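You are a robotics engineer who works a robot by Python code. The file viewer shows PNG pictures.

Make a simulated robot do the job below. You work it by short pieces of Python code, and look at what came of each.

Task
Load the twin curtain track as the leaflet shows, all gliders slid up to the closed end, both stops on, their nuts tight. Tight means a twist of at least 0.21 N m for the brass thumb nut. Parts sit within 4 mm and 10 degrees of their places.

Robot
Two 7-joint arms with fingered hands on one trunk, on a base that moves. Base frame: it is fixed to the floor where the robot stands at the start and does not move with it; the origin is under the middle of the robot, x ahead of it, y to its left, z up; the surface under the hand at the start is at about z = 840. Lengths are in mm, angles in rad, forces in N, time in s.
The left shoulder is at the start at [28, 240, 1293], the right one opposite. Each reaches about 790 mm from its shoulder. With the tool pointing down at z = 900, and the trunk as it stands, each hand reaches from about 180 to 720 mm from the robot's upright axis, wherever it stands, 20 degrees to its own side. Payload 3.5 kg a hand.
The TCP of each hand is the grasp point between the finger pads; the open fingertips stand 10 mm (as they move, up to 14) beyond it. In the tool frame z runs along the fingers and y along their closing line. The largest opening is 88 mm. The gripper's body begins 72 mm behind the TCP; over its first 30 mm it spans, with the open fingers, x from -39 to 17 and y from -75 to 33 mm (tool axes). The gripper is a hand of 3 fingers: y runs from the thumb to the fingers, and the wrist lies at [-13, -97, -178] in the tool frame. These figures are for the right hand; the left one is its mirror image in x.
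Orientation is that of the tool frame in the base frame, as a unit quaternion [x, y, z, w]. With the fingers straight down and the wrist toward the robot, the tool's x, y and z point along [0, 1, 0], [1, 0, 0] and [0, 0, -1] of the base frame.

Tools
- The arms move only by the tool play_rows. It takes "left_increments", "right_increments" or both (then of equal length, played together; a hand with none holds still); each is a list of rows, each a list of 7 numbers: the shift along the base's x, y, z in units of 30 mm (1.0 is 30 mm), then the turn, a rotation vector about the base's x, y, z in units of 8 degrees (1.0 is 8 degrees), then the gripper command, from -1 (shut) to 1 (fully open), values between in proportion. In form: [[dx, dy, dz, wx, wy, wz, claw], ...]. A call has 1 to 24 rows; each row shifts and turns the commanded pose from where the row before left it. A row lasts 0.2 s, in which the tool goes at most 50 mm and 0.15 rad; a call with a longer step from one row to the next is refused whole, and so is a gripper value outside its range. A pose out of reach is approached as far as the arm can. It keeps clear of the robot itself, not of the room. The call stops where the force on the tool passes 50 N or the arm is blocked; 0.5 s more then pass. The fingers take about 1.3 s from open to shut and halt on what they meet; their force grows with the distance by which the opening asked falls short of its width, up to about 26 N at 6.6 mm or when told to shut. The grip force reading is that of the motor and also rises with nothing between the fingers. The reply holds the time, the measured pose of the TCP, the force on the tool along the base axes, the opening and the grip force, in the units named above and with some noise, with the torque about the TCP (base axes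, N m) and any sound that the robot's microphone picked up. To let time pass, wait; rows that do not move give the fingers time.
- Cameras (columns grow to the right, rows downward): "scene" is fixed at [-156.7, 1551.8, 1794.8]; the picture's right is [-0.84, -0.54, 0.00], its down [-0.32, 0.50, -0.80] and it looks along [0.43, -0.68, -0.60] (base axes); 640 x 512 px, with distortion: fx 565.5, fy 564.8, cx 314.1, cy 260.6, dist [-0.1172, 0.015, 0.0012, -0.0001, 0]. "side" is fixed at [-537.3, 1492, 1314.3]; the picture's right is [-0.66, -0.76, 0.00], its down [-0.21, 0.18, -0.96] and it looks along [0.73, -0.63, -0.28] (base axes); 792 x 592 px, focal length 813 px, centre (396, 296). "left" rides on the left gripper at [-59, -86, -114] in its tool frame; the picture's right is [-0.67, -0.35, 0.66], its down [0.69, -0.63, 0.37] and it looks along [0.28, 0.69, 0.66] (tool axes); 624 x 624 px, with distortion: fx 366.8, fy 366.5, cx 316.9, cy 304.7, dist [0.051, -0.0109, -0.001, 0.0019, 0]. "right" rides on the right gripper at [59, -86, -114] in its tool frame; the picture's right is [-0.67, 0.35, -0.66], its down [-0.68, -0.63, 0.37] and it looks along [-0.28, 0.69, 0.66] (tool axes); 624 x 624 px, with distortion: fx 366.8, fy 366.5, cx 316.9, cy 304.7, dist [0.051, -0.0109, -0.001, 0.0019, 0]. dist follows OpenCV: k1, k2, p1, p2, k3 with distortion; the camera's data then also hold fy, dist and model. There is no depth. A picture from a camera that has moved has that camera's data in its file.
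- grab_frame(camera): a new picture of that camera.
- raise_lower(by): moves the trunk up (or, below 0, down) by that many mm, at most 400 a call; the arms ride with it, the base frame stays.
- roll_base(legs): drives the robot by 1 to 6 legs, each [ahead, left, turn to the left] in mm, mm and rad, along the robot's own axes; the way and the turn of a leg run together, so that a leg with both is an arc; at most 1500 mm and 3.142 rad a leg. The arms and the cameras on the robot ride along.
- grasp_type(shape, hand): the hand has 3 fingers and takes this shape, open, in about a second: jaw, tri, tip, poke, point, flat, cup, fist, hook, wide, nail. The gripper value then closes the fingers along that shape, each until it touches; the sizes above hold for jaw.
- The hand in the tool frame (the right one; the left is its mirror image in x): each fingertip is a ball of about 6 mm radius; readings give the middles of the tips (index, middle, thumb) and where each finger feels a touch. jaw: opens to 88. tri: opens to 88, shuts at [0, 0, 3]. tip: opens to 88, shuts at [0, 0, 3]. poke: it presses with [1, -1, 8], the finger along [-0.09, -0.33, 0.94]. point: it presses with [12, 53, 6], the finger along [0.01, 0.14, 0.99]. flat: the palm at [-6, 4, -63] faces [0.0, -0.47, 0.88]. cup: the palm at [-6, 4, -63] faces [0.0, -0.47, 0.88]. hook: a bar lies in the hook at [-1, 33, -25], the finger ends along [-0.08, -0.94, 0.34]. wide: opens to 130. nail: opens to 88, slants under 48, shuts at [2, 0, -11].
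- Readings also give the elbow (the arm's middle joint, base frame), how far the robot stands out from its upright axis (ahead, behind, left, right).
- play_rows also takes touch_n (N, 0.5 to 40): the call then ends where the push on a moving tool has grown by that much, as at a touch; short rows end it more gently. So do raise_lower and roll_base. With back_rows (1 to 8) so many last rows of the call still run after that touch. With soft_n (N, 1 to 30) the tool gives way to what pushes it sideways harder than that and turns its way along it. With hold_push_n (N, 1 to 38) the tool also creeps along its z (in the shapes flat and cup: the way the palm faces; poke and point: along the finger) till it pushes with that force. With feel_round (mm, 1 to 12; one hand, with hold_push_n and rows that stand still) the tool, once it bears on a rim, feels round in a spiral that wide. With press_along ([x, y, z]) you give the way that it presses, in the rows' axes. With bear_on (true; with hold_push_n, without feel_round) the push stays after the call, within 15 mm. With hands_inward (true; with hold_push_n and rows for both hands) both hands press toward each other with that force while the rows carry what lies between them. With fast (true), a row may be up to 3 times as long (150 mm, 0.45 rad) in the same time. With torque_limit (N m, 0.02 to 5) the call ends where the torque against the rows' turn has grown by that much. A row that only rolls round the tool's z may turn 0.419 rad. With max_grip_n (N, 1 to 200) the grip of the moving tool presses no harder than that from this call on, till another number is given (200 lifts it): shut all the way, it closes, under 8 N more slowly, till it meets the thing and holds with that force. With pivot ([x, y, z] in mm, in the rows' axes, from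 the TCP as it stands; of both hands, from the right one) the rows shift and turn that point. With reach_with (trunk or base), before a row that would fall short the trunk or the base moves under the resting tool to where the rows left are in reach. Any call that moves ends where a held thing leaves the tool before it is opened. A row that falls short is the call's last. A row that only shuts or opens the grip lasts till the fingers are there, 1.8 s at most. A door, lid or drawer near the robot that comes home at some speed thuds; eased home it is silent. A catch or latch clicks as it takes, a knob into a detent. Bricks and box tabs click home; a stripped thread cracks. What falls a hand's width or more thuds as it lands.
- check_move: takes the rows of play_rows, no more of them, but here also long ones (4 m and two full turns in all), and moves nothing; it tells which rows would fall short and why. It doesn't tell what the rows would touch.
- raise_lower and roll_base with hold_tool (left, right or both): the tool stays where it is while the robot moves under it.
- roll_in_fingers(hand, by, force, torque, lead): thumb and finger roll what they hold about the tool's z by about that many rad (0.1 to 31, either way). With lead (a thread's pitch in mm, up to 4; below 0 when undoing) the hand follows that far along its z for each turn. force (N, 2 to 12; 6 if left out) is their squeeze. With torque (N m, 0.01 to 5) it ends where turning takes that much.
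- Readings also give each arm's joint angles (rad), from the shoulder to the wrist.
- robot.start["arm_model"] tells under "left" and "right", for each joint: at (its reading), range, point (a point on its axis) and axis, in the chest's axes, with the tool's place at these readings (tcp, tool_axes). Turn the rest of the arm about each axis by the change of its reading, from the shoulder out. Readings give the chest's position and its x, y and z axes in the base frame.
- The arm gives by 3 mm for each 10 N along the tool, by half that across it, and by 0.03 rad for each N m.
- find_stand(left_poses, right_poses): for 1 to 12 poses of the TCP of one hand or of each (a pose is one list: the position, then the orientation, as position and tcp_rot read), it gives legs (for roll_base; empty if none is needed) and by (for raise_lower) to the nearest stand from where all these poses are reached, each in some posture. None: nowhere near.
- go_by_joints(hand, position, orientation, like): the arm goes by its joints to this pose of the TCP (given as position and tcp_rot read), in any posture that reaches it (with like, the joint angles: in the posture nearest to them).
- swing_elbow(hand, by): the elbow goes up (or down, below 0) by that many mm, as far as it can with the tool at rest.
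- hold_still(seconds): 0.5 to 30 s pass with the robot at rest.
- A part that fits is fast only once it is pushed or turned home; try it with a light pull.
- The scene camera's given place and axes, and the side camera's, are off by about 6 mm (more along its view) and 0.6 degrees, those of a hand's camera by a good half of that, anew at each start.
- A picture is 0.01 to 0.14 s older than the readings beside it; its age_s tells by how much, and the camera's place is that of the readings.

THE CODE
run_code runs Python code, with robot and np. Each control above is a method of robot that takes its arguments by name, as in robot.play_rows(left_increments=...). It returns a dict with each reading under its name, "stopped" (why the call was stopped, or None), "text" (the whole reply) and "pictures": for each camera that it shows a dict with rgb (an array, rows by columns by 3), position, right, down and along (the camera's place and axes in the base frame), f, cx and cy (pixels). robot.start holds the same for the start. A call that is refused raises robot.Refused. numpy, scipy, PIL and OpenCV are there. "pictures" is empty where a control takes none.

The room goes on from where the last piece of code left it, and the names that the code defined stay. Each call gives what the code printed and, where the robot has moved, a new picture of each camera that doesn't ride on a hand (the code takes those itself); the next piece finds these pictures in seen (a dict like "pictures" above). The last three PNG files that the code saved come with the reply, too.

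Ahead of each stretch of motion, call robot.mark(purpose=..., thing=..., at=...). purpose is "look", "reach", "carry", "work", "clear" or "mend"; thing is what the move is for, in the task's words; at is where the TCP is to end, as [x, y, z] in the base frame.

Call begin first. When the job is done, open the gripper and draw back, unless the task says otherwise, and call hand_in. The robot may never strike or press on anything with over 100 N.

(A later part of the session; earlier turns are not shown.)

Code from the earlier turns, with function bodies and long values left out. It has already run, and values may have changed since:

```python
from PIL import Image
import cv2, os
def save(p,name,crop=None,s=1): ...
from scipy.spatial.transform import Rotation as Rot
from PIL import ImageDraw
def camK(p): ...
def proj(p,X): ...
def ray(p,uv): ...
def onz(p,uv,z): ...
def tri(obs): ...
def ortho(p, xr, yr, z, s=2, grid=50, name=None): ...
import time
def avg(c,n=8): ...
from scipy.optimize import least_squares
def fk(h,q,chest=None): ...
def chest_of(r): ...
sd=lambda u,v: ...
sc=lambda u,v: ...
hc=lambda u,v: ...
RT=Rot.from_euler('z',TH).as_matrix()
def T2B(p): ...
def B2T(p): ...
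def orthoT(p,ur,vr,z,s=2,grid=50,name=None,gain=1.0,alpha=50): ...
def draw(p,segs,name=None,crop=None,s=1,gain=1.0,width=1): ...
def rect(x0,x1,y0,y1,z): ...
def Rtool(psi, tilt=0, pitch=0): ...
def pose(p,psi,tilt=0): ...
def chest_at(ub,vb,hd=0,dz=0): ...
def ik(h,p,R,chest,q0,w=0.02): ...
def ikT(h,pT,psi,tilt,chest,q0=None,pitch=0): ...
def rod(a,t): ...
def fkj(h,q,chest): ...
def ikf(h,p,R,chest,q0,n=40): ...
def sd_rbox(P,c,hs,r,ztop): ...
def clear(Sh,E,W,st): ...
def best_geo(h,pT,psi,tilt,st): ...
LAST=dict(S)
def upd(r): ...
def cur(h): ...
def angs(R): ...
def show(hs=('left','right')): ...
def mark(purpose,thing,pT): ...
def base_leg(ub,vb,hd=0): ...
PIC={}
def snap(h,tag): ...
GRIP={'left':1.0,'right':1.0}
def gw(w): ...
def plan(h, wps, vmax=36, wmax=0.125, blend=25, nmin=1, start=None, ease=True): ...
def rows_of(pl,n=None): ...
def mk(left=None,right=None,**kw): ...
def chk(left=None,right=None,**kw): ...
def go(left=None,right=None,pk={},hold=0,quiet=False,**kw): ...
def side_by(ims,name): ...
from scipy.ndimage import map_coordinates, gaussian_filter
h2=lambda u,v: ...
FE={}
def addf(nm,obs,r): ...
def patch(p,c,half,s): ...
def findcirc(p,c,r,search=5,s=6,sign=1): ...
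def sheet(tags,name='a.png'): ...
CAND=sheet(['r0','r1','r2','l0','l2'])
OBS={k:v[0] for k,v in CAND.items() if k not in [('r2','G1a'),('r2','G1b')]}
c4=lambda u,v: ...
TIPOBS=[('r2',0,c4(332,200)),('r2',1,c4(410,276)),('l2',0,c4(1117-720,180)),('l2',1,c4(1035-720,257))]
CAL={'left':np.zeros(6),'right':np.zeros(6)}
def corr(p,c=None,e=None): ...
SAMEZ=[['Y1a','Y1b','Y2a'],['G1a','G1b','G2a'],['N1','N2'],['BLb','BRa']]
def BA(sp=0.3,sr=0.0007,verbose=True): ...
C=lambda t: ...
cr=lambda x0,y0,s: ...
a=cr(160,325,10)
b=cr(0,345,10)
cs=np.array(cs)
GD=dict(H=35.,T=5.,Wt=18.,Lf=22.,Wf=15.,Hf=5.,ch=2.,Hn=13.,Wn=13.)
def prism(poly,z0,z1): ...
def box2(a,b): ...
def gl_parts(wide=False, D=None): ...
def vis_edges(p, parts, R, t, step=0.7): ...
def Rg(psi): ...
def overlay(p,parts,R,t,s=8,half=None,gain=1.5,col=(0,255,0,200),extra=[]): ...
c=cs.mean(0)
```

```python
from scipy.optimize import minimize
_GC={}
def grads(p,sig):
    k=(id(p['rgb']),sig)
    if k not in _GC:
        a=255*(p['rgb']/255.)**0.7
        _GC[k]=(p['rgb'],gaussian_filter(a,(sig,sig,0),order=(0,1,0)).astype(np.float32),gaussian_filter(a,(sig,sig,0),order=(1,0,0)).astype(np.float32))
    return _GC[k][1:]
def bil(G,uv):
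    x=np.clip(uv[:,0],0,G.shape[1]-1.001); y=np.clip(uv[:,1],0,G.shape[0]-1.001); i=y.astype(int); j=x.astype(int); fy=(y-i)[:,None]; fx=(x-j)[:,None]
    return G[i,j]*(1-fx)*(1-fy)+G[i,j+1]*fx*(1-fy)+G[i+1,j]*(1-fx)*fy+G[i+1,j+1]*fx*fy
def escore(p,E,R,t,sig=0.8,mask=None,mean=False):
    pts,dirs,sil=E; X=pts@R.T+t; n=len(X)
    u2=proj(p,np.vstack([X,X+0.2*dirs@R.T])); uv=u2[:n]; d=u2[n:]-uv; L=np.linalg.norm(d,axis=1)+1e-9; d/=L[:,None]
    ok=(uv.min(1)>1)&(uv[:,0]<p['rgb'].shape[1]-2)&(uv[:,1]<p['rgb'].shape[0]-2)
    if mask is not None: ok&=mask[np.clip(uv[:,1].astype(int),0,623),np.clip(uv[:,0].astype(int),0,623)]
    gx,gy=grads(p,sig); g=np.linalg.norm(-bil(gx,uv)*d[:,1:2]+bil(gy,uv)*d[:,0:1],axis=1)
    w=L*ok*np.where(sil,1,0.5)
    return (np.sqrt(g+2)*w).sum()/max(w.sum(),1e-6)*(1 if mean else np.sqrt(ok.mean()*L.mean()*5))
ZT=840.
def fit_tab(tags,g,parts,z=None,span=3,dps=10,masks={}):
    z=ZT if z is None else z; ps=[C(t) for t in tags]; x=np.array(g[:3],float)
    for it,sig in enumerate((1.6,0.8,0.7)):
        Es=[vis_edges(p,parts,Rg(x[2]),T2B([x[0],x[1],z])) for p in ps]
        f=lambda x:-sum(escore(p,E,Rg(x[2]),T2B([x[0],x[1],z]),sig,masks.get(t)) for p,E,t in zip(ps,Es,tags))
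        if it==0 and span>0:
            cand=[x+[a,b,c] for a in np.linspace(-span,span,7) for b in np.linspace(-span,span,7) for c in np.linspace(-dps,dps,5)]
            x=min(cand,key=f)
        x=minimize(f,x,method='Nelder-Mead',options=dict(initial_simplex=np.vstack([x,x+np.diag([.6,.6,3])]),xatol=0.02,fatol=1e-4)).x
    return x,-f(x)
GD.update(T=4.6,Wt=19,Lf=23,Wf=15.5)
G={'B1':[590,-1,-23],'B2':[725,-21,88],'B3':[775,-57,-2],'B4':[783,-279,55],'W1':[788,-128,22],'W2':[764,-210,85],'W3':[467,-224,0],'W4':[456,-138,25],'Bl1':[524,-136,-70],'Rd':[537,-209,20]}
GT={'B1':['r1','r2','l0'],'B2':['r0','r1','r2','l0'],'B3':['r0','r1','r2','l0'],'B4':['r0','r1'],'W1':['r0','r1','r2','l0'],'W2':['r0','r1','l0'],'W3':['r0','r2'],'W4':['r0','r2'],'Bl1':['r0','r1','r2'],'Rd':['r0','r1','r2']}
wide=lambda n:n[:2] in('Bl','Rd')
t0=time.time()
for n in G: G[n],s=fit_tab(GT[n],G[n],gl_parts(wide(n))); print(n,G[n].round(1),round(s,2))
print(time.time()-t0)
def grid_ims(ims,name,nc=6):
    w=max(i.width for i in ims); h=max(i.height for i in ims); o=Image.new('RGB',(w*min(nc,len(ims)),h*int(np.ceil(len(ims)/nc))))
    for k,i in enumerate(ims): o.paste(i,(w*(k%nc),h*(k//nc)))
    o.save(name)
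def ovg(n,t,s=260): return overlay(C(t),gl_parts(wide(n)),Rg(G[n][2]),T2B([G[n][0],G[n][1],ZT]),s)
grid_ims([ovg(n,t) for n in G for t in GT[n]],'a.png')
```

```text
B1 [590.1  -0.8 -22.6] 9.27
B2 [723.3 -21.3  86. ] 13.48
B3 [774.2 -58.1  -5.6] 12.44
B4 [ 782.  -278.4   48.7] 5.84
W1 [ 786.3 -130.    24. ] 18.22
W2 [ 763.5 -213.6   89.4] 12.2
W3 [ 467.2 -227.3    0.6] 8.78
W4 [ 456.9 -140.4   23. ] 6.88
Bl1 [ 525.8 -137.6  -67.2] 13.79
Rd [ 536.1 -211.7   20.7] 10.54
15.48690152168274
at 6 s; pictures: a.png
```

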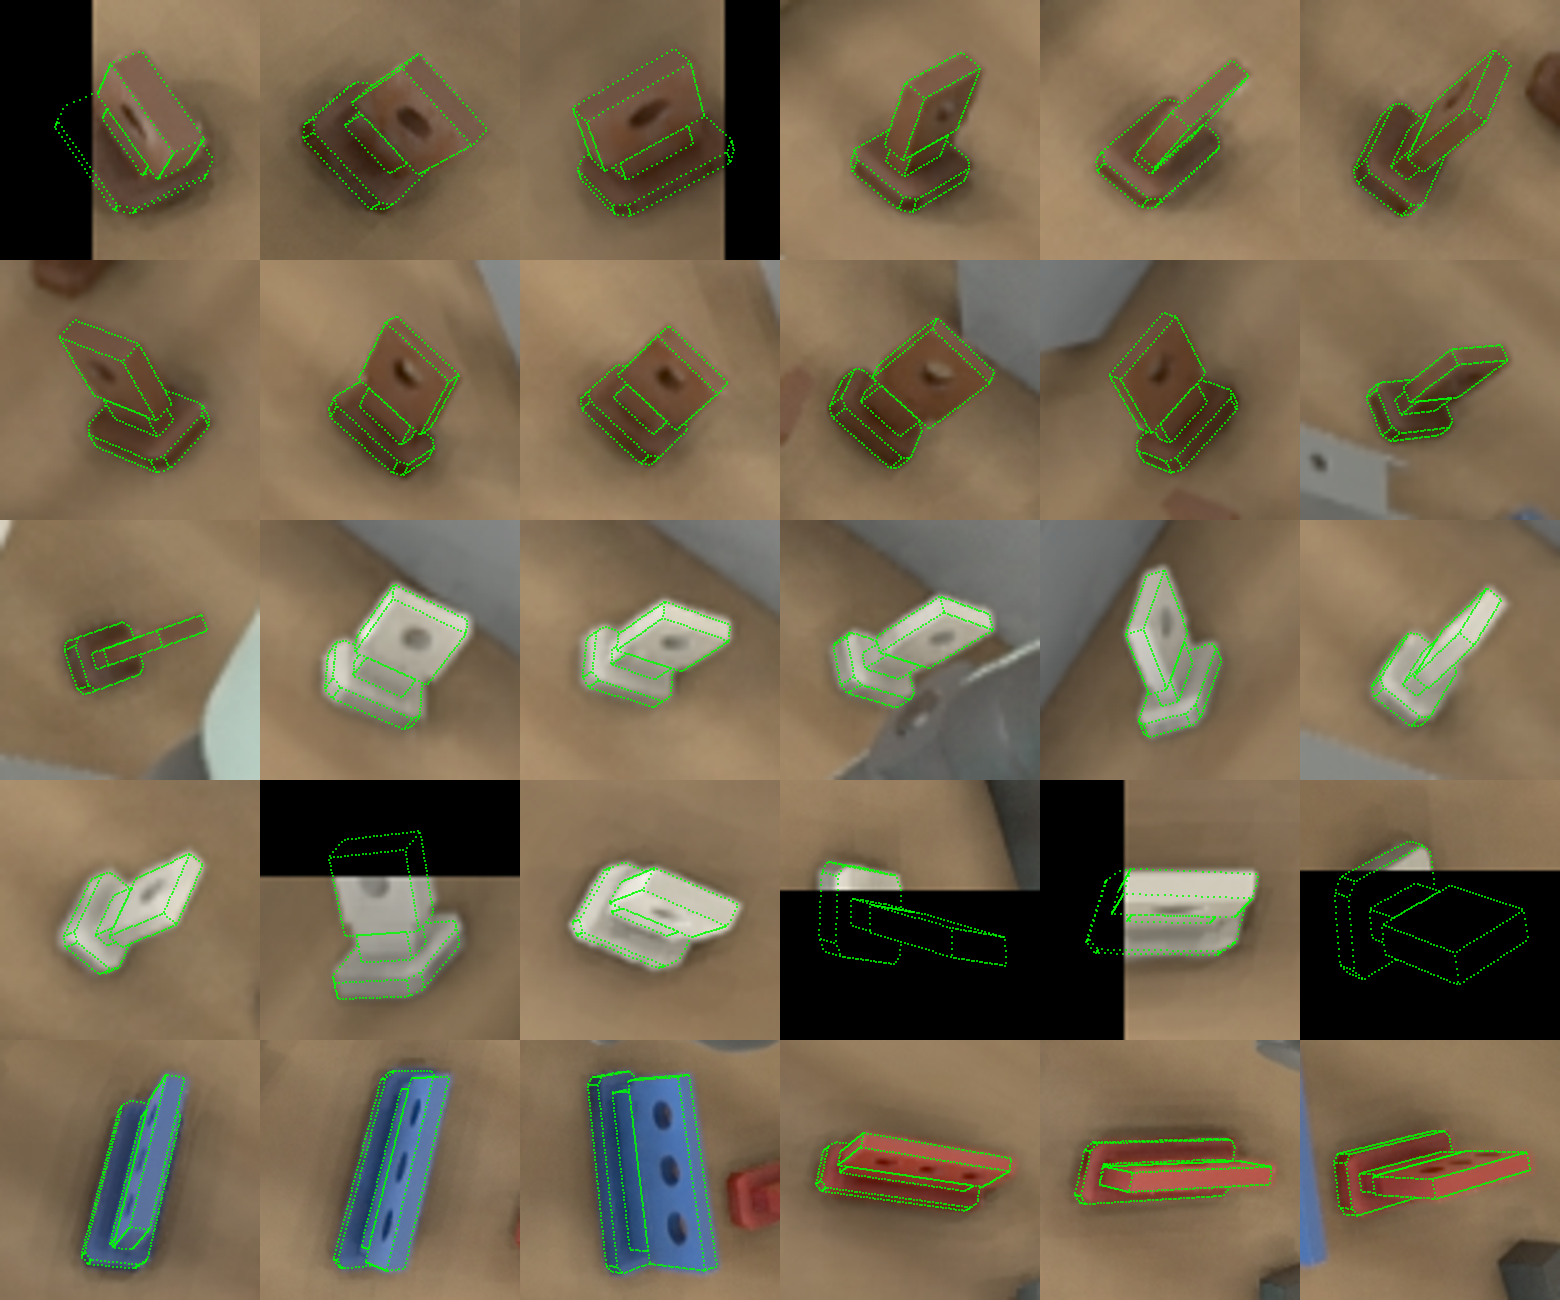

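```python
GZ=29.5   # TCP height above the foot's underside at the grasp
def grasp_pose(h,g,psi=None,tilt=0):
    psi=g[2] if psi is None else psi; R=Rtool(psi,tilt); sx=-2 if h=='right' else 2
    c=T2B([g[0],g[1],ZT+GZ-3.3])-R@np.array([sx,0,3.3])
    return B2T(c),R
p,R=grasp_pose('right',G['B1']); print(p)
mark('reach','brown glider',p)
go(right=[(p+[0,0,28],R,gw(26))])
snap('right','r3'); g,s=fit_tab(['r3'],G['B1'],gl_parts(),span=0); print(g,s,LAST['right_fingertips'])
overlay(C('r3'),gl_parts(),Rg(g[2]),T2B([g[0],g[1],ZT]),900,half=70).save('a.png')
save(PIC['r3'],'b.png',None,2)
```

```text
[590.8505683    1.07319629 869.5       ]
>> ["right joints allow a turn about the tool's z of: [0.873, -2.618]"]
t 7.5 stopped None base [101.7  78.2] -0.074 chest z 1291.7
right [591.9   2.  898.1] (np.float64(-22.8), np.float64(-0.3), np.float64(-0.6)) F [-0.7  0.8  0.1] w 25.1 g 0.1 elb [ 305. -186. 1055.] q [0.658, 0.171, -0.829, 1.447, 0.541, -1.843, 1.852]
[589.83111559  -1.90014249 -22.96501274] 4.156320026003613 [[5.4, 17.9, 3.1], [-9.2, 17.7, 2.5], [0.4, -18.7, 2.6]]
at 7 s; pictures: scene, side, a.png, b.png
```

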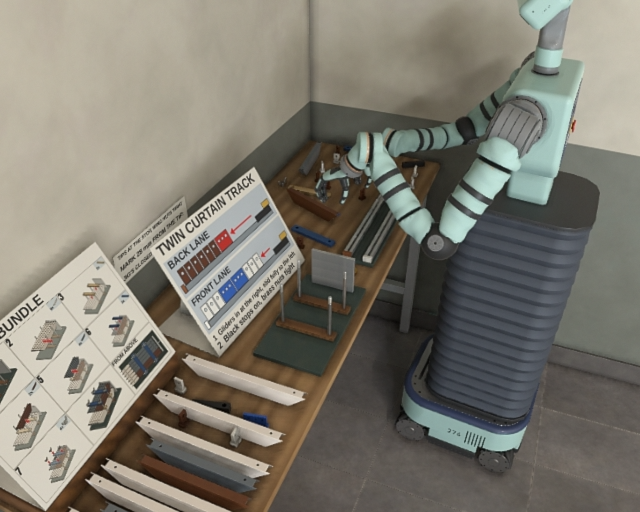

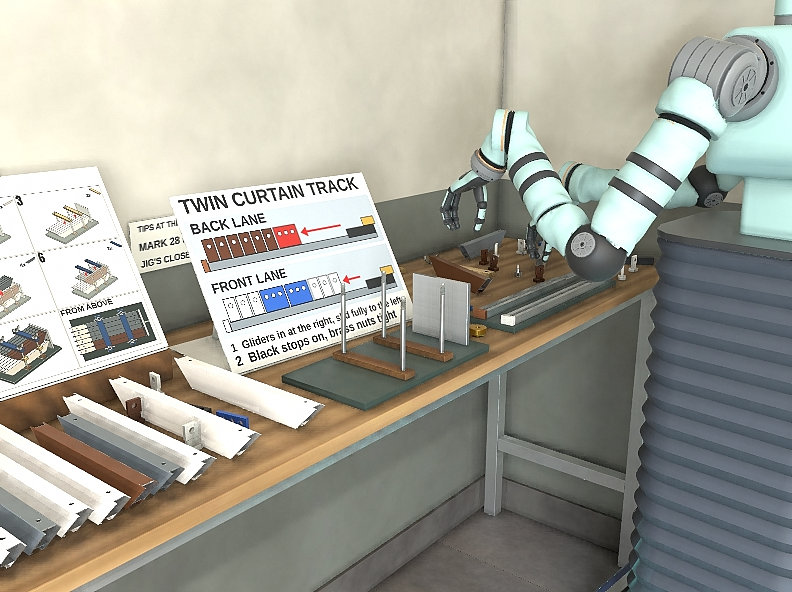

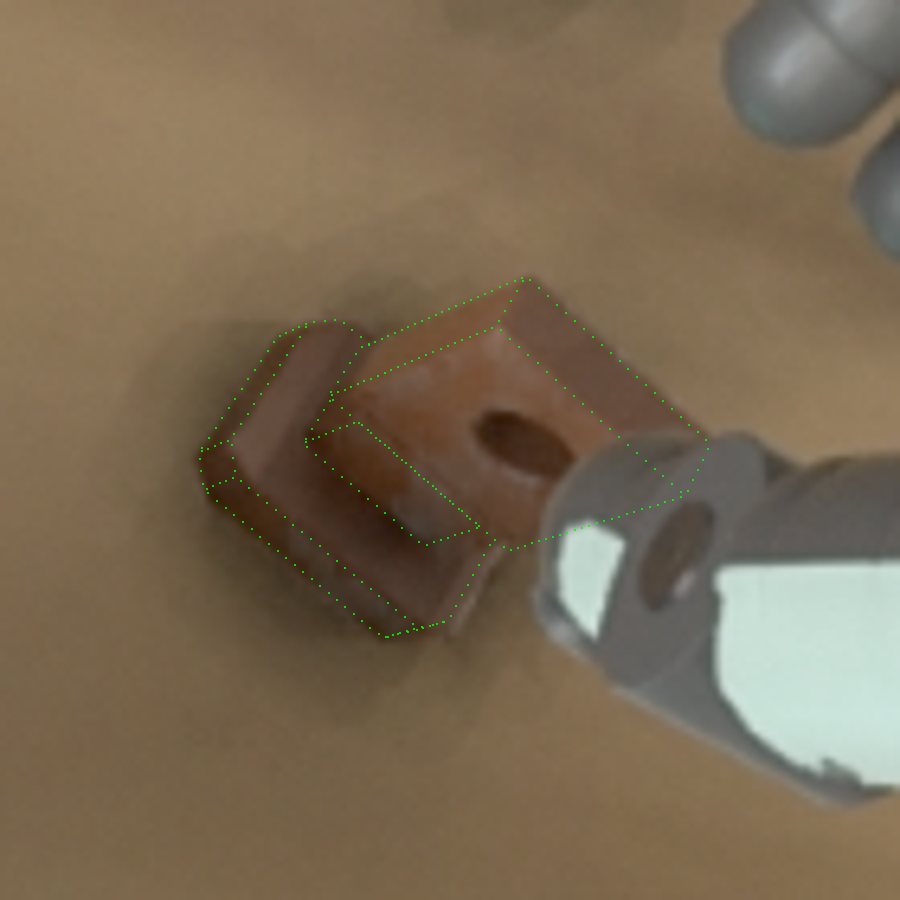

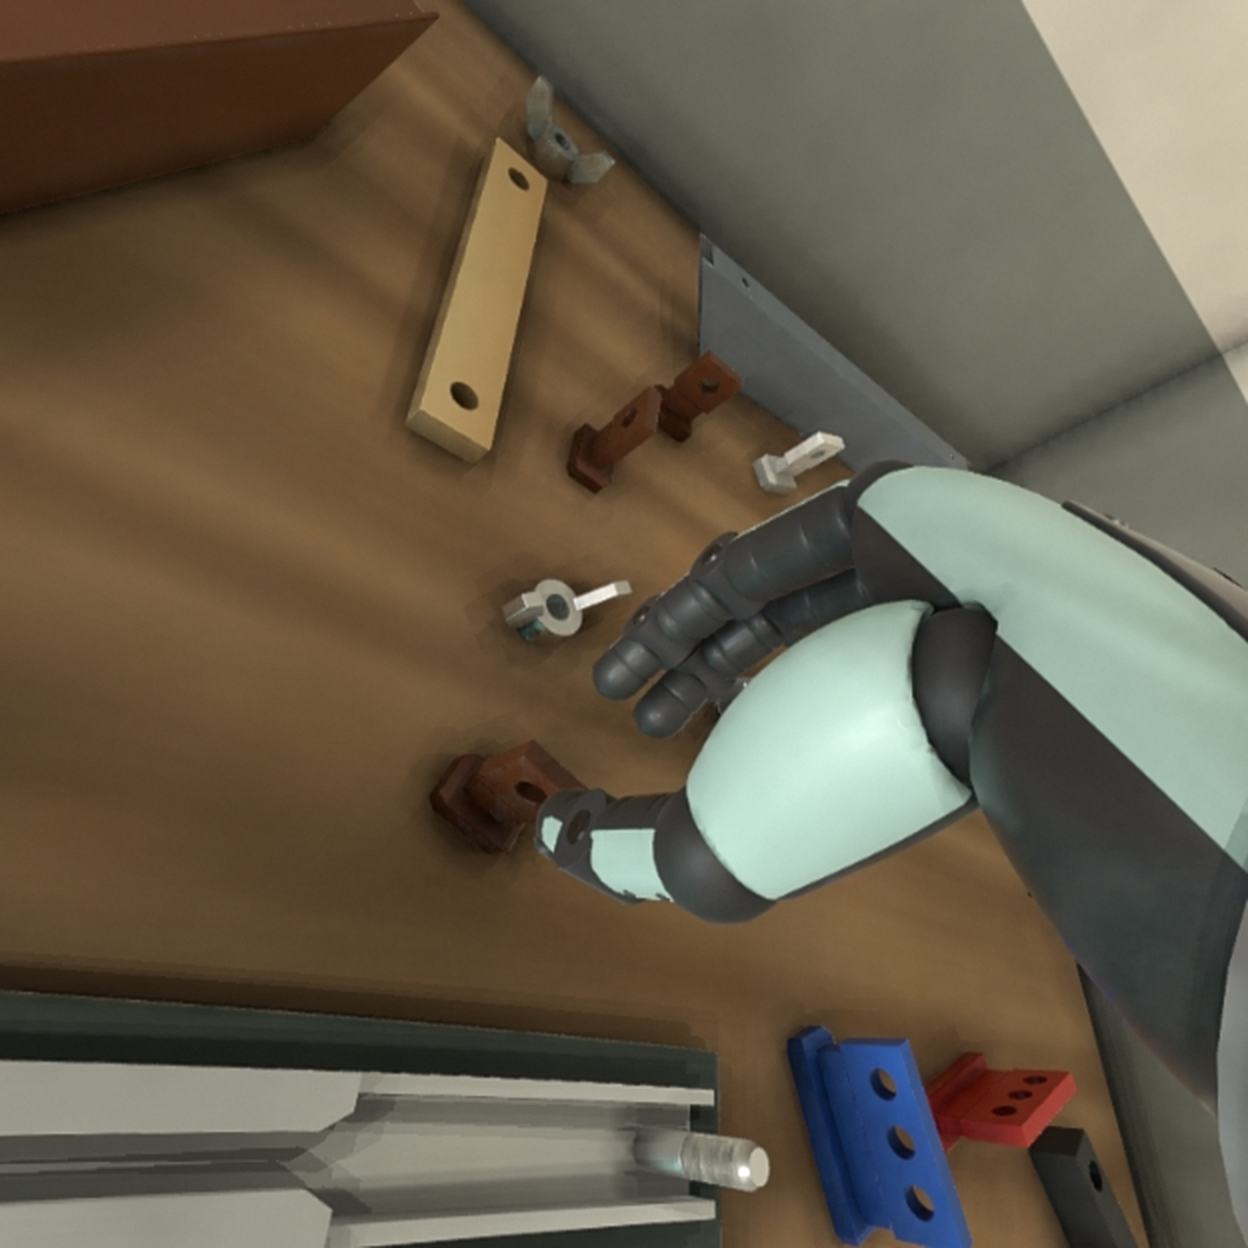

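```python
def addobs(tags,name='a.png',thr=55):
    o=Image.new('RGB',(120*len(FE),120*len(tags))); d=ImageDraw.Draw(o); out={}
    for i,t in enumerate(tags):
        for j,(nm,(c,r)) in enumerate(FE.items()):
            f=findcirc(C(t),c,r,search=2)
            if f:
                e=np.linalg.norm(f[0]-proj(C(t),T2B(c))); ok=f[1]>thr and e<2.5
                o.paste(f[2],(120*j,120*i)); d.text((120*j+2,120*i+2),f'{t} {nm} {f[1]:.0f} {e:.1f}',fill='cyan' if ok else 'red')
                if ok: OBS[t,nm]=f[0]
    o.save(name)
addobs(['r3']); BA()
side_by([orthoT(C(t),(500,545),(-70,50),864,6,10,None,1.2) for t in ('r2','r3')],'b.png')
save(PIC['r3'],'c.png',(130,510,400,624),5.5)
```

```text
l0 rms 0.1 max Y1b 0.23 pose [-0.1  0.4 -0.2] [0.5 0.3 0.3]
l2 rms 0.06 max Y1b 0.11 pose [ 0.  -0.2  0.2] [-0.4 -0.3 -0.3]
r0 rms 0.09 max St 0.2 pose [ 0.1  0.2 -0. ] [ 0.2 -0.1  0.3]
r1 rms 0.13 max St 0.42 pose [-0.2 -0.3  0.3] [-0.5  0.1 -0.4]
r2 rms 0.1 max St 0.22 pose [ 0.2 -0.4 -0.1] [ 0.1 -0.3 -0.2]
r3 rms 0.07 max Y1b 0.11 pose [-0.1  0.3 -0.2] [0.1 0.2 0.2]
tip r2 0 [-1.  -2.2]
tip r2 1 [-0.4  0.5]
tip l2 0 [ 0.2 -0.9]
tip l2 1 [ 0.1 -1.6]
L [-2.61  0.78  0.52] [ 0.44 -0.   -0.08] [0.8 0.7 1.1] R [0.24 0.83 0.24] [ 0.16 -0.15  0.09] [0.7 0.7 1.2]
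{'Y1a': [707.0, 32.8, 850.0], 'Y1b': [828.2, 32.9, 850.0], 'Y2a': [879.8, 140.3, 850.0], 'BLb': [711.7, 257.7, 850.2], 'BRa': [638.7, -331.6, 850.2], 'G1a': [634.6, -81.5, 880.8], 'G1b': [709.5, -249.9, 880.7], 'G2a': [832.2, -65.9, 880.7], 'N1': [649.4, -10.4, 851.2], 'N2': [586.4, 411.2, 851.2], 'St': [515.8, -278.4, 857.7]}
at 7 s; pictures: a.png, b.png, c.png
```

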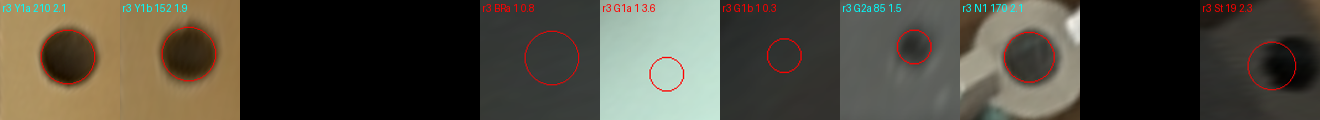

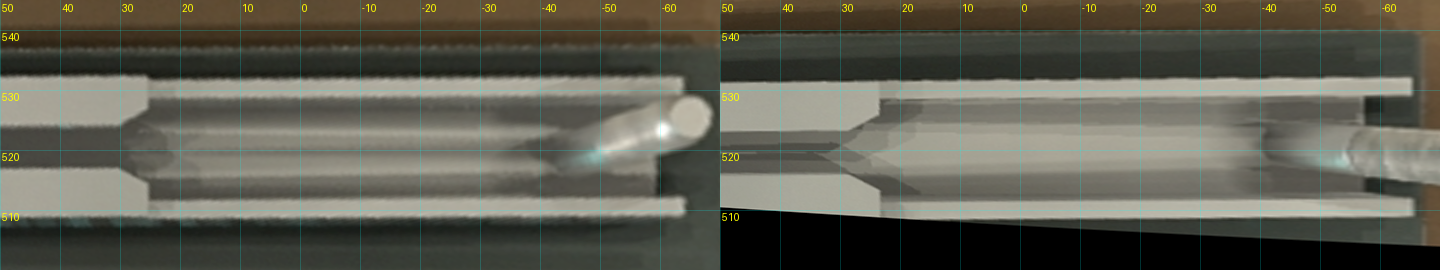

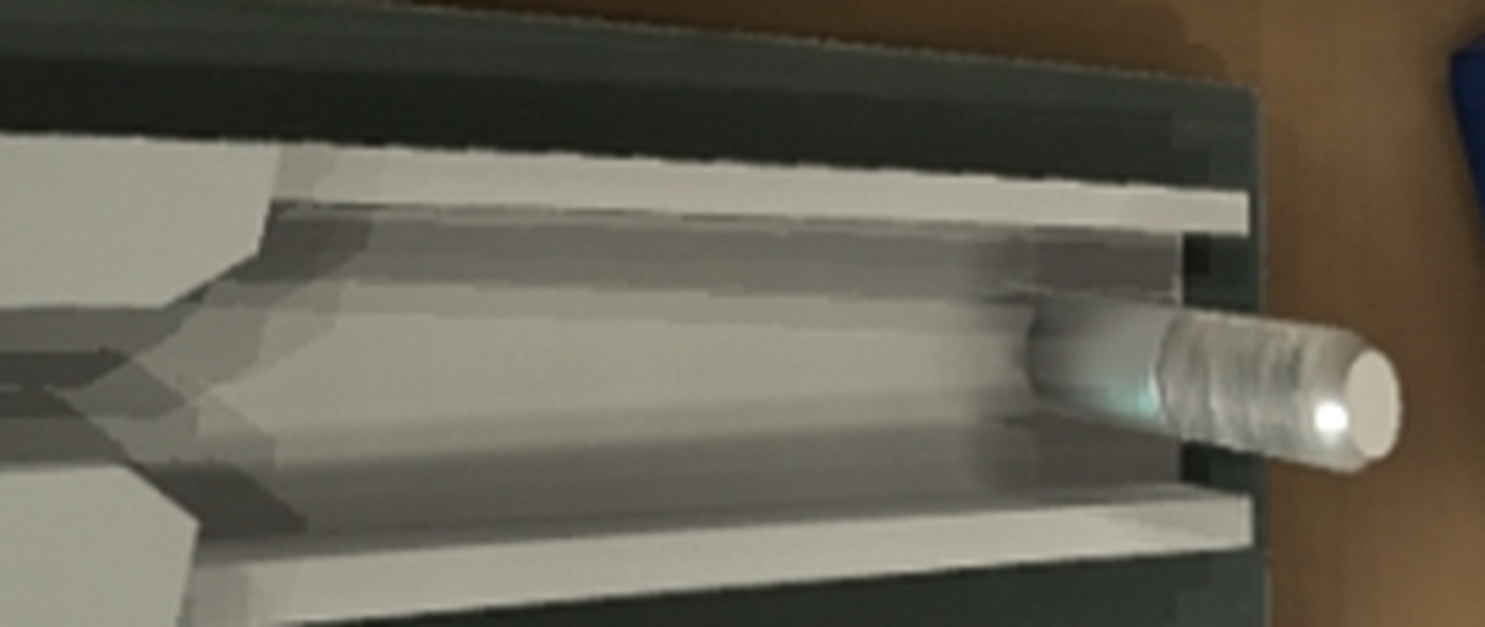

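```python
a=cr(0,360,5); b=cr(130,510,5.5)
for nm,p,q in [('farwall out',(1281,560),(1248,192)),('farwall in',(1277,584),(1249,235)),('nearwall in',(1238,735),(1251,496)),('nearwall out',(1232,764),(1253,545)),('lip',(612,320),(279,143)),('lip',(588,370),(258,252)),('lip',(530,381),(165,305)),('lip',(488,452),(127,465)),('lip',(524,494),(199,523)),('stud',(1277,620),(1372,404)),('plate',(1331,535),(1257,95))]:
    X,e=tri([(C('r2'),a(*p)),(C('r3'),b(*q))]); print(nm,B2T(X).round(1),e)
for z in (852,855,858,861): print(z,B2T(onz(C('r3'),b(1183,260),z)).round(1),B2T(onz(C('r2'),a(1214,700),z)).round(1))
side_by([orthoT(C(t),(440,545),(260,350),869.5,7,10,None,1.2) for t in ('l0','l2')],'a.png')
for n in G: G[n],s=fit_tab(GT[n],G[n],gl_parts(wide(n)),z=841,span=0); print(n,G[n].round(1),round(s,2))
for z in (839,840,841,842,843): print(z,fit_tab(['r1','r2','r3','l0'],G['B1'],gl_parts(),z=z,span=0),fit_tab(['r0','r1','r2','r3'],G['Bl1'],gl_parts(True),z=z,span=0))
```

```text
farwall out [531.9 -62.3 866.6] [0.3, 0.3]
farwall in [529.1 -62.5 866.5] [0.2, 0.2]
nearwall in [512.1 -62.6 866.4] [0.3, 0.3]
nearwall out [509.1 -62.9 866.2] [0.4, 0.4]
lip [531.4  26.2 868.9] [0.3, 0.3]
lip [526.1  26.2 869.3] [0.3, 0.3]
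lip [523.5  30.6 868.5] [0.2, 0.2]
lip [516.4  31.  869.2] [0.4, 0.4]
lip [513.8  26.2 869.4] [0.4, 0.4]
stud [520.4 -49.1 890.8] [0.2, 0.2]
plate [539.6 -75.9 855.1] [0.1, 0.1]
852 [526.7 -69.5 852. ] [516.8 -66.2 852. ]
855 [526.8 -66.5 855. ] [516.3 -64.5 855. ]
858 [527.  -63.4 858. ] [515.9 -62.7 858. ]
861 [527.1 -60.4 861. ] [515.4 -61.  861. ]
B1 [589.3  -0.6 -22.4] 9.12
B2 [722.4 -21.2  85.7] 13.3
B3 [773.2 -58.   -5.8] 12.28
B4 [ 780.9 -278.4   47.1] 5.88
W1 [ 785.4 -129.9   23.9] 17.92
W2 [ 762.4 -213.4   89. ] 12.04
W3 [ 4.664e+02 -2.268e+02  2.000e-01] 8.82
W4 [ 455.9 -140.    26.7] 6.77
Bl1 [ 525.  -137.3  -67.4] 13.98
Rd [ 535.2 -211.2   20.6] 10.52
839 (array([589.96068566,  -0.81626363, -23.08638502]), np.float64(12.605065767382605)) (array([ 524.95627211, -137.77767532,  -66.99062299]), np.float64(17.37086889906012))
840 (array([589.48498293,  -1.08165896, -22.47381427]), np.float64(12.969542848885627)) (array([ 524.92632503, -137.54900033,  -67.52228793]), np.float64(17.599607057110376))
841 (array([589.12348418,  -0.86204093, -22.66941463]), np.float64(13.217009511266184)) (array([ 524.95442545, -137.44240041,  -67.44739981]), np.float64(18.276631918365553))
842 (array([ 5.88795327e+02, -5.45968874e-01, -2.25056418e+01]), np.float64(13.215955205565088)) (array([ 524.87942402, -137.08218139,  -67.65998367]), np.float64(18.856836346796545))
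843 (array([ 5.88209139e+02, -1.01872534e-01, -2.26587995e+01]), np.float64(13.043434176375728)) (array([ 524.8911382 , -136.77410295,  -67.71264402]), np.float64(18.78025675191018))
at 7 s; pictures: a.png
```

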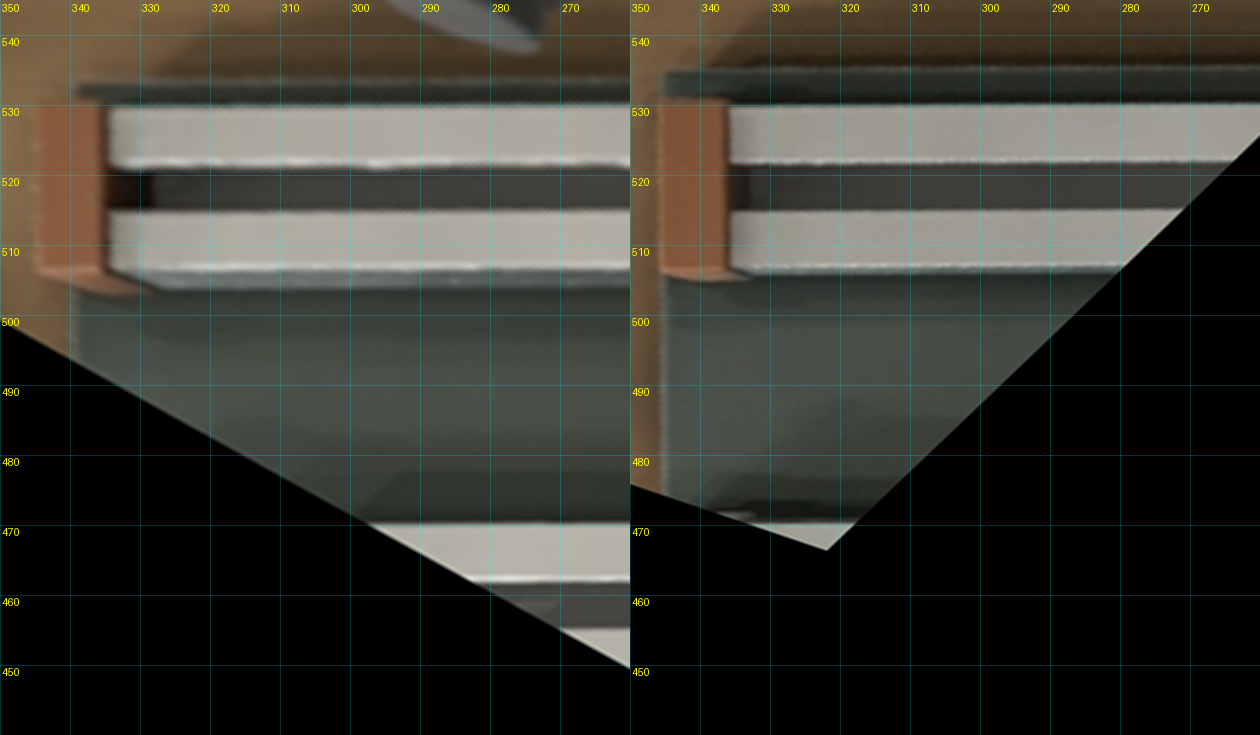

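```python
ZT=841.5; ZF=858.8
def lane_u(l,v): return (520.2 if l=='B' else 460.2)-0.0052*v
G['B1']=np.array([589.0,-0.8,-22.6])
def shut(h,f=200,n=1):
    r=upd(robot.play_rows(**{h+'_increments':[[0,0,0,0,0,0,-1]]*n},max_grip_n=f)); GRIP[h]=-1.
    print([l for l in r['text'].split('\n') if l.startswith(h+'_finger') or not any(l.startswith(x) for x in ('time_s','left_','right_','trunk travel','robot x','stands out','chest '))]); show(h); return r
p,R=grasp_pose('right',G['B1']); print(p)
go(right=[(p,R,gw(26))],pk=dict(nmin=2))
snap('right','r4')
print(LAST['right_fingertips'])
g=G['B1'];overlay(C('r4'),gl_parts(),Rg(g[2]),T2B([g[0],g[1],ZT]),700,half=70).save('a.png')
err=B2T(cur('right')[0])-p; print(err)
if np.abs(err[:2]).max()<1.5:
    shut('right',15); snap('right','r5'); overlay(C('r5'),gl_parts(),Rg(g[2]),T2B([g[0],g[1],ZT]),700,half=70).save('b.png')
```

```text
[589.76859065   1.04642043 871.        ]
>> ["right joints allow a turn about the tool's z of: [0.873, -2.443]"]
t 8.4 stopped None base [101.7  78.2] -0.074 chest z 1291.4
right [588.6  -0.9 868.3] (np.float64(-22.9), np.float64(0.2), np.float64(0.3)) F [0.  0.2 1. ] w 25.3 g 0.0 elb [ 301. -195. 1061.] q [0.654, 0.187, -0.88, 1.384, 0.517, -1.74, 1.861]
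[[5.5, 18.8, 3.1], [-9.5, 19.5, 2.6], [0.1, -20.1, 1.8]]
[-1.13009349 -1.90646084 -2.7       ]
at 8 s; pictures: scene, side, a.png
```

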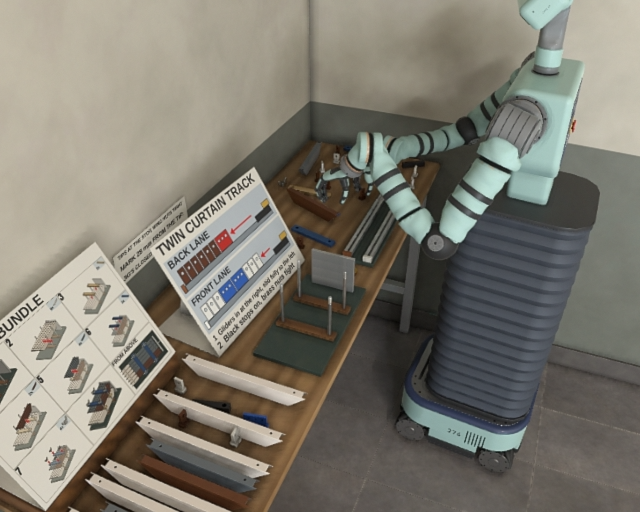

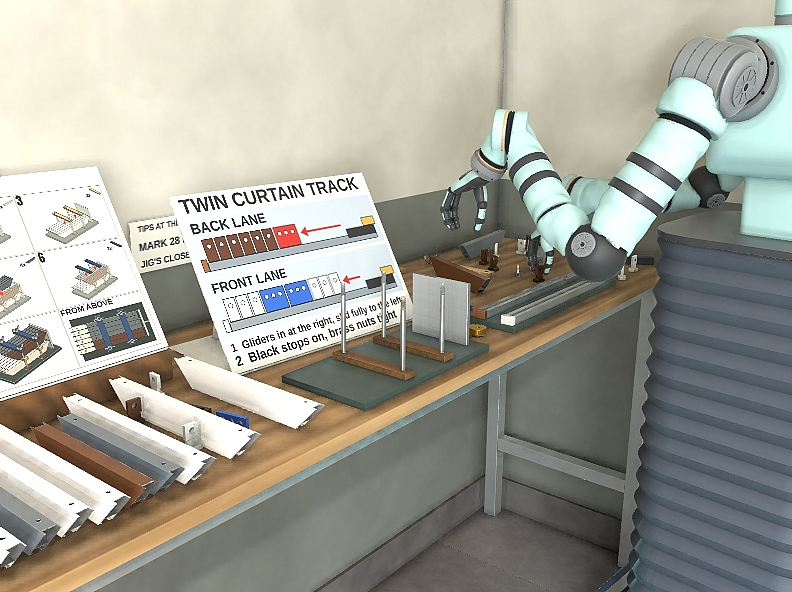

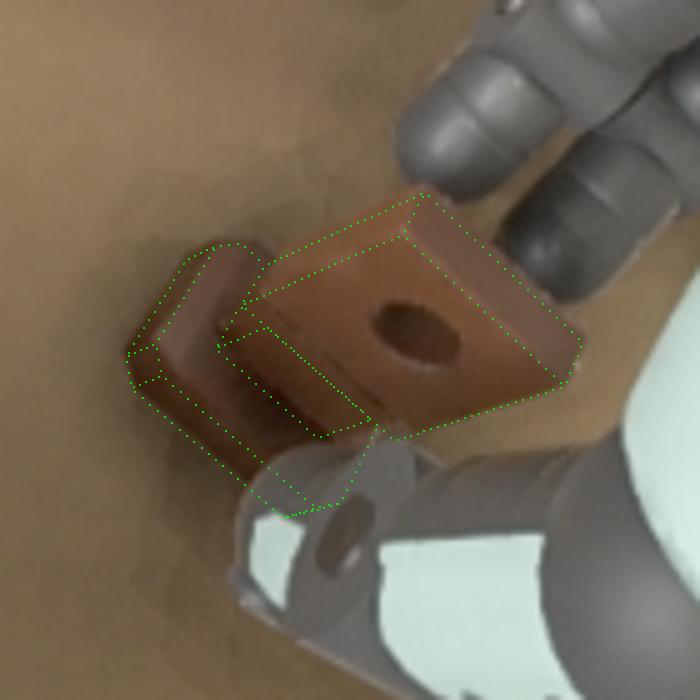

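```python
p,R=grasp_pose('right',G['B1'])
go(right=[(p+[0,0,-0.7],R,gw(14))],pk=dict(nmin=1))
err=B2T(cur('right')[0])-p; print(err)
shut('right',15); snap('right','r5'); overlay(C('r5'),gl_parts(),Rg(g[2]),T2B([g[0],g[1],ZT]),700,half=70).save('b.png')
```

```text
>> ["right joints allow a turn about the tool's z of: [0.873, -2.443]"]
t 9.0 stopped None base [101.7  78.2] -0.074 chest z 1291.4
right [588.4   3.1 872.4] (np.float64(-22.4), np.float64(-0.1), np.float64(-0.1)) F [ 0.  -0.4 -0.3] w 18.3 g 4.4 elb [ 303. -190. 1060.] q [0.663, 0.178, -0.881, 1.381, 0.518, -1.745, 1.855]
[-1.34931608  2.0900303   1.4       ]
['right_fingertips: [[5.1, 4.5, 2.9], [-9.1, 5.9, 2.8], [0.5, -6.1, 2.5]]', "right joints allow a turn about the tool's z of: [0.873, -2.443]"]
t 10.1 stopped None base [101.7  78.2] -0.074 chest z 1291.4
right [588.4   2.7 872.2] (np.float64(-22.4), np.float64(-0.1), np.float64(-0.1)) F [-0.1 -0.5  0.7] w 2.9 g 15.3 elb [ 303. -190. 1060.] q [0.661, 0.18, -0.881, 1.381, 0.517, -1.745, 1.855]
at 10 s; pictures: scene, side, b.png
```

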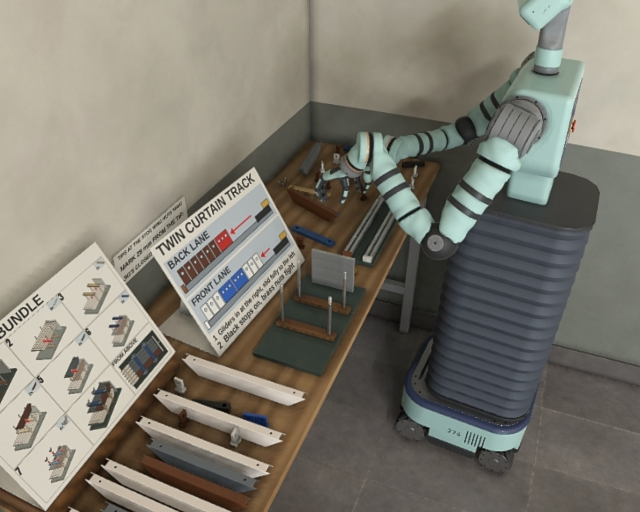

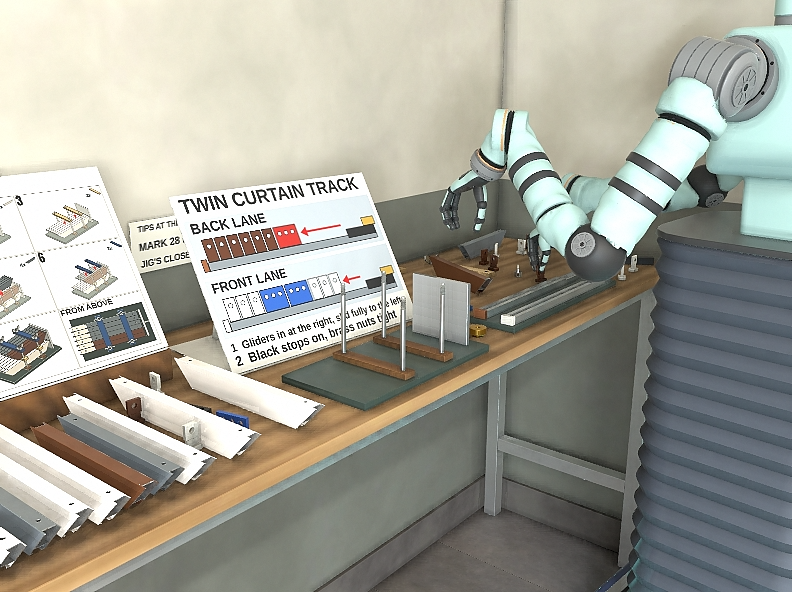

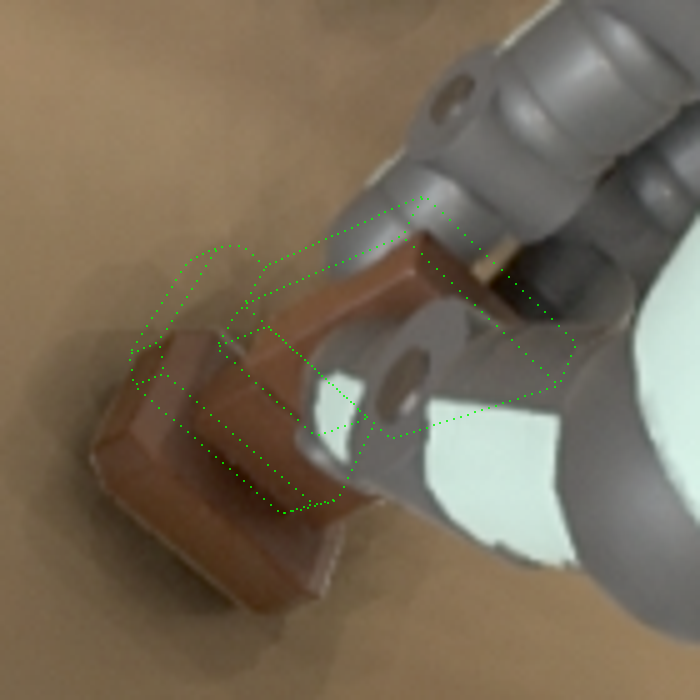

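```python
print(LAST['text'])
draw(C('r5'),[],'a.png',(230,300,390,460),7,1.5)
def polymask(polys,shape=(624,624)):
    m=np.ones(shape,np.uint8)
    for P in polys: cv2.fillPoly(m,[np.round(np.array(P)).astype(np.int32)],0)
    return m>0
def inhand_T(x):
    # x: grip point (on the tab, 9 mm under its top) in the tool frame, and turns (deg) about tool x, y, z
    Rl=Rot.from_rotvec(np.radians(x[3:6])).as_matrix()@np.array([[0,1,0],[1,0,0],[0,0,-1.]]).T
    return Rl,np.array(x[:3])-Rl@np.array([0,0,GD['H']-9])
def inhand_W(p,x):
    Rl,tl=inhand_T(x); return p['R']@Rl,p['tcp']+p['R']@tl
p=C('r5'); ims=[]
for x in ([-3.5,0,2,20,0,0],[-3.5,0,2,25,0,0],[-3.5,0,0,25,0,0]):
    ims.append(overlay(p,gl_parts(),*inhand_W(p,x),500,half=70))
side_by(ims,'b.png')
```

```text
time_s: 10.1
left_position: [509.1, 414.2, 1016.7]
left_tcp_rot: [0.643, 0.766, -0.001, 0.0]
left_ft_force: [0.0, -0.8, 1.0]
left_mean force: [0.08, 0.04, -0.25]
left_wrist_torque: [0.01, -0.02, 0.01]
left_width: 33.7
left_grasp_force: 0.0
left_shape: jaw
left_fingertips: [[-5.2, 23.2, 4.1], [8.3, 23.4, 3.5], [0.3, -23.6, 1.7]]
left_joint angles: [0.274, 0.431, -0.03, 2.098, 0.984, -2.047, 1.049]
left_elbow: [179.6, 462.4, 1033.5]
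right_position: [579.2, 103.4, 872.2]
right_tcp_rot: [0.78, 0.626, 0.0, 0.001]
right_ft_force: [0.0, -0.5, 0.7]
right_mean force: [-0.04, -0.15, 0.24]
right_wrist_torque: [0.0, -0.02, -0.01]
right_width: 2.9
right_grasp_force: 15.3
right_shape: jaw
right_fingertips: [[5.1, 4.5, 2.9], [-9.1, 5.9, 2.8], [0.5, -6.1, 2.5]]
right_touch: [[5.7, 1.9, 2.1], [-8.7, 1.6, 2.1], [1.0, -4.6, 0.8]]
right_joint angles: [0.661, 0.18, -0.881, 1.381, 0.517, -1.745, 1.855]
right_elbow: [330.8, -134.9, 1060.5]
right joints allow a turn about the tool's z of: [0.873, -2.443]
trunk travel left (down, up): [-365.0, 90.0]
robot x, y, heading: [86.8, 94.4, 0.098]
stands out: [529.0, 262.0, 427.0, 320.0]
chest position: [68.3, 92.8, 1291.4]
chest axes: [[0.9953, 0.0932, -0.0247], [-0.0933, 0.9956, -0.0008], [0.0245, 0.0031, 0.9997]]
at 10 s; pictures: a.png, b.png
```

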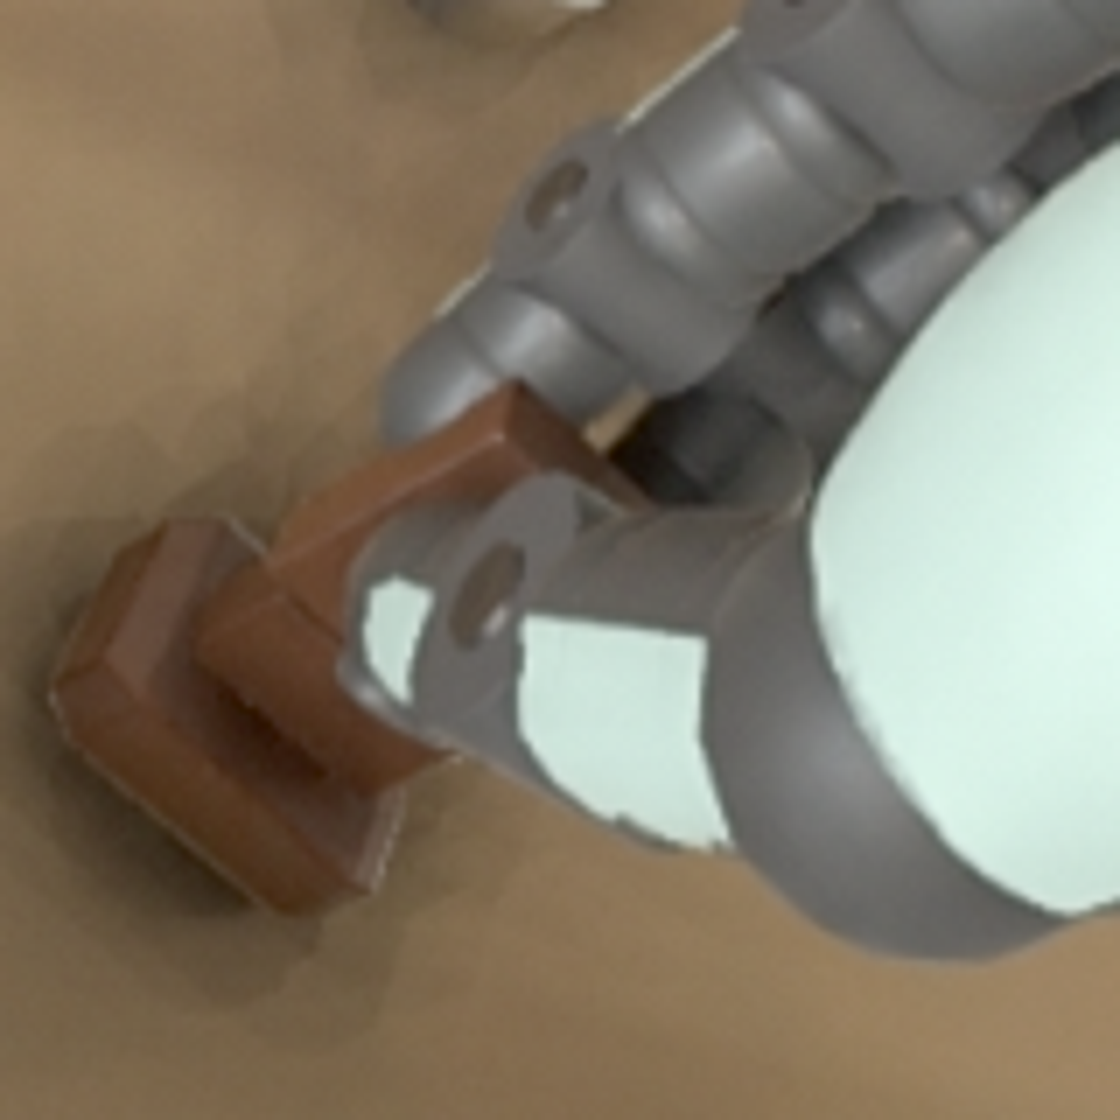

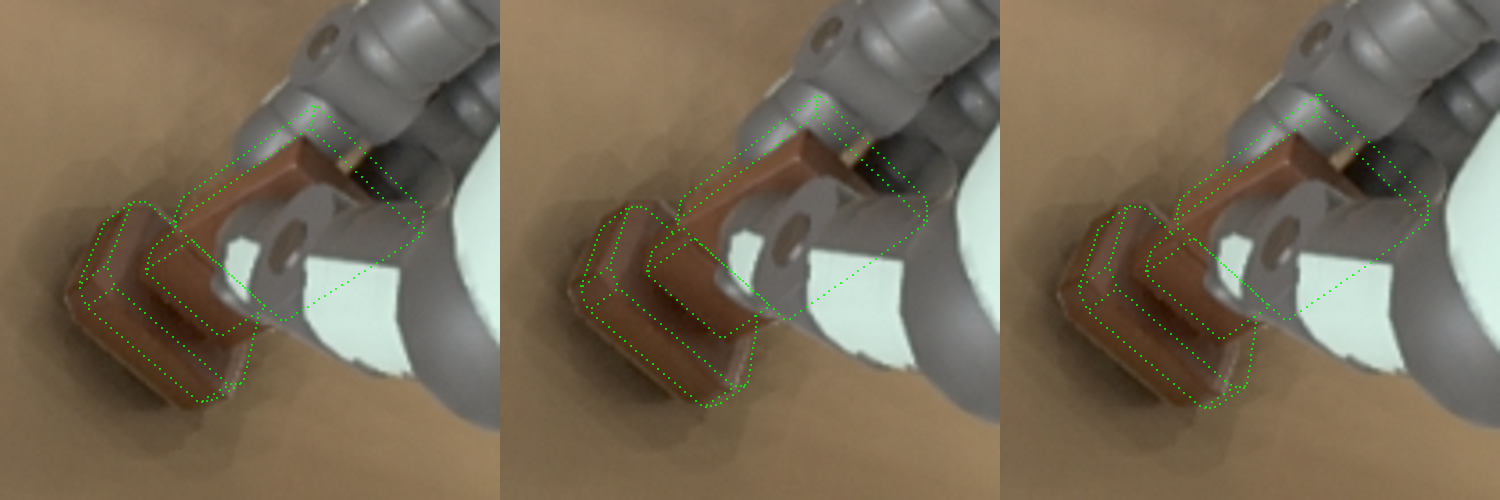

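```python
a=cr(230,300,7)
THUMB={'right':[a(*q) for q in [(330,670),(345,570),(395,505),(470,495),(530,462),(590,470),(640,495),(800,490),(810,400),(1119,100),(1119,1119),(800,1000),(690,870),(560,830),(440,760),(350,715)]]}
MASK={'right':polymask([THUMB['right']])}
def fit_hand(tag,x0,parts,prior=None,grid=True,mask=None,sp=(3,1.0,1.5,10,3,3)):
    p=C(tag); m=MASK[p['hand']] if mask is None else mask; x=np.array(x0,float); prior=x.copy() if prior is None else np.array(prior,float); sp=np.array(sp,float)
    for it,sig in enumerate((2.0,1.2,0.9,0.8)):
        E=vis_edges(p,parts,*inhand_W(p,x),step=0.5)
        f=lambda x:-escore(p,E,*inhand_W(p,x),sig,m,True)+0.006*(((x-prior)/sp)**2).sum()
        if it==0 and grid:
            x=min([x+[a,b,0,c,0,0] for a in (-3,-1.5,0,1.5,3) for b in (-1.5,0,1.5) for c in np.arange(-15,16,3)],key=f)
        x=minimize(f,x,method='Nelder-Mead',options=dict(initial_simplex=np.vstack([x,x+np.diag([.6,.6,.6,2,2,2])]),xatol=0.02,fatol=1e-4,maxfev=1500)).x
    return x,-f(x)
GD.update(T=5,Wt=20,Lf=24,Wf=16,H=35,Wn=14,Hn=13,ch=2)
x,s=fit_hand('r5',[-2.5,-2,4.5,14,0,0],gl_parts()); print(x.round(1),s)
g,s=fit_tab(['r4'],G['B1'],gl_parts(),span=0); print(g,s)
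side_by([overlay(C('r5'),gl_parts(),*inhand_W(C('r5'),x),750,half=60),overlay(C('r4'),gl_parts(),Rg(g[2]),T2B([g[0],g[1],ZT]),750,half=60)],'a.png')
```

```text
[-3.2 -2.2  4.7 20.4  1.4 -1.3] 2.910382858922615
[589.69893278  -1.10918078 -23.48479005] 4.529630501992257
at 10 s; pictures: a.png
```

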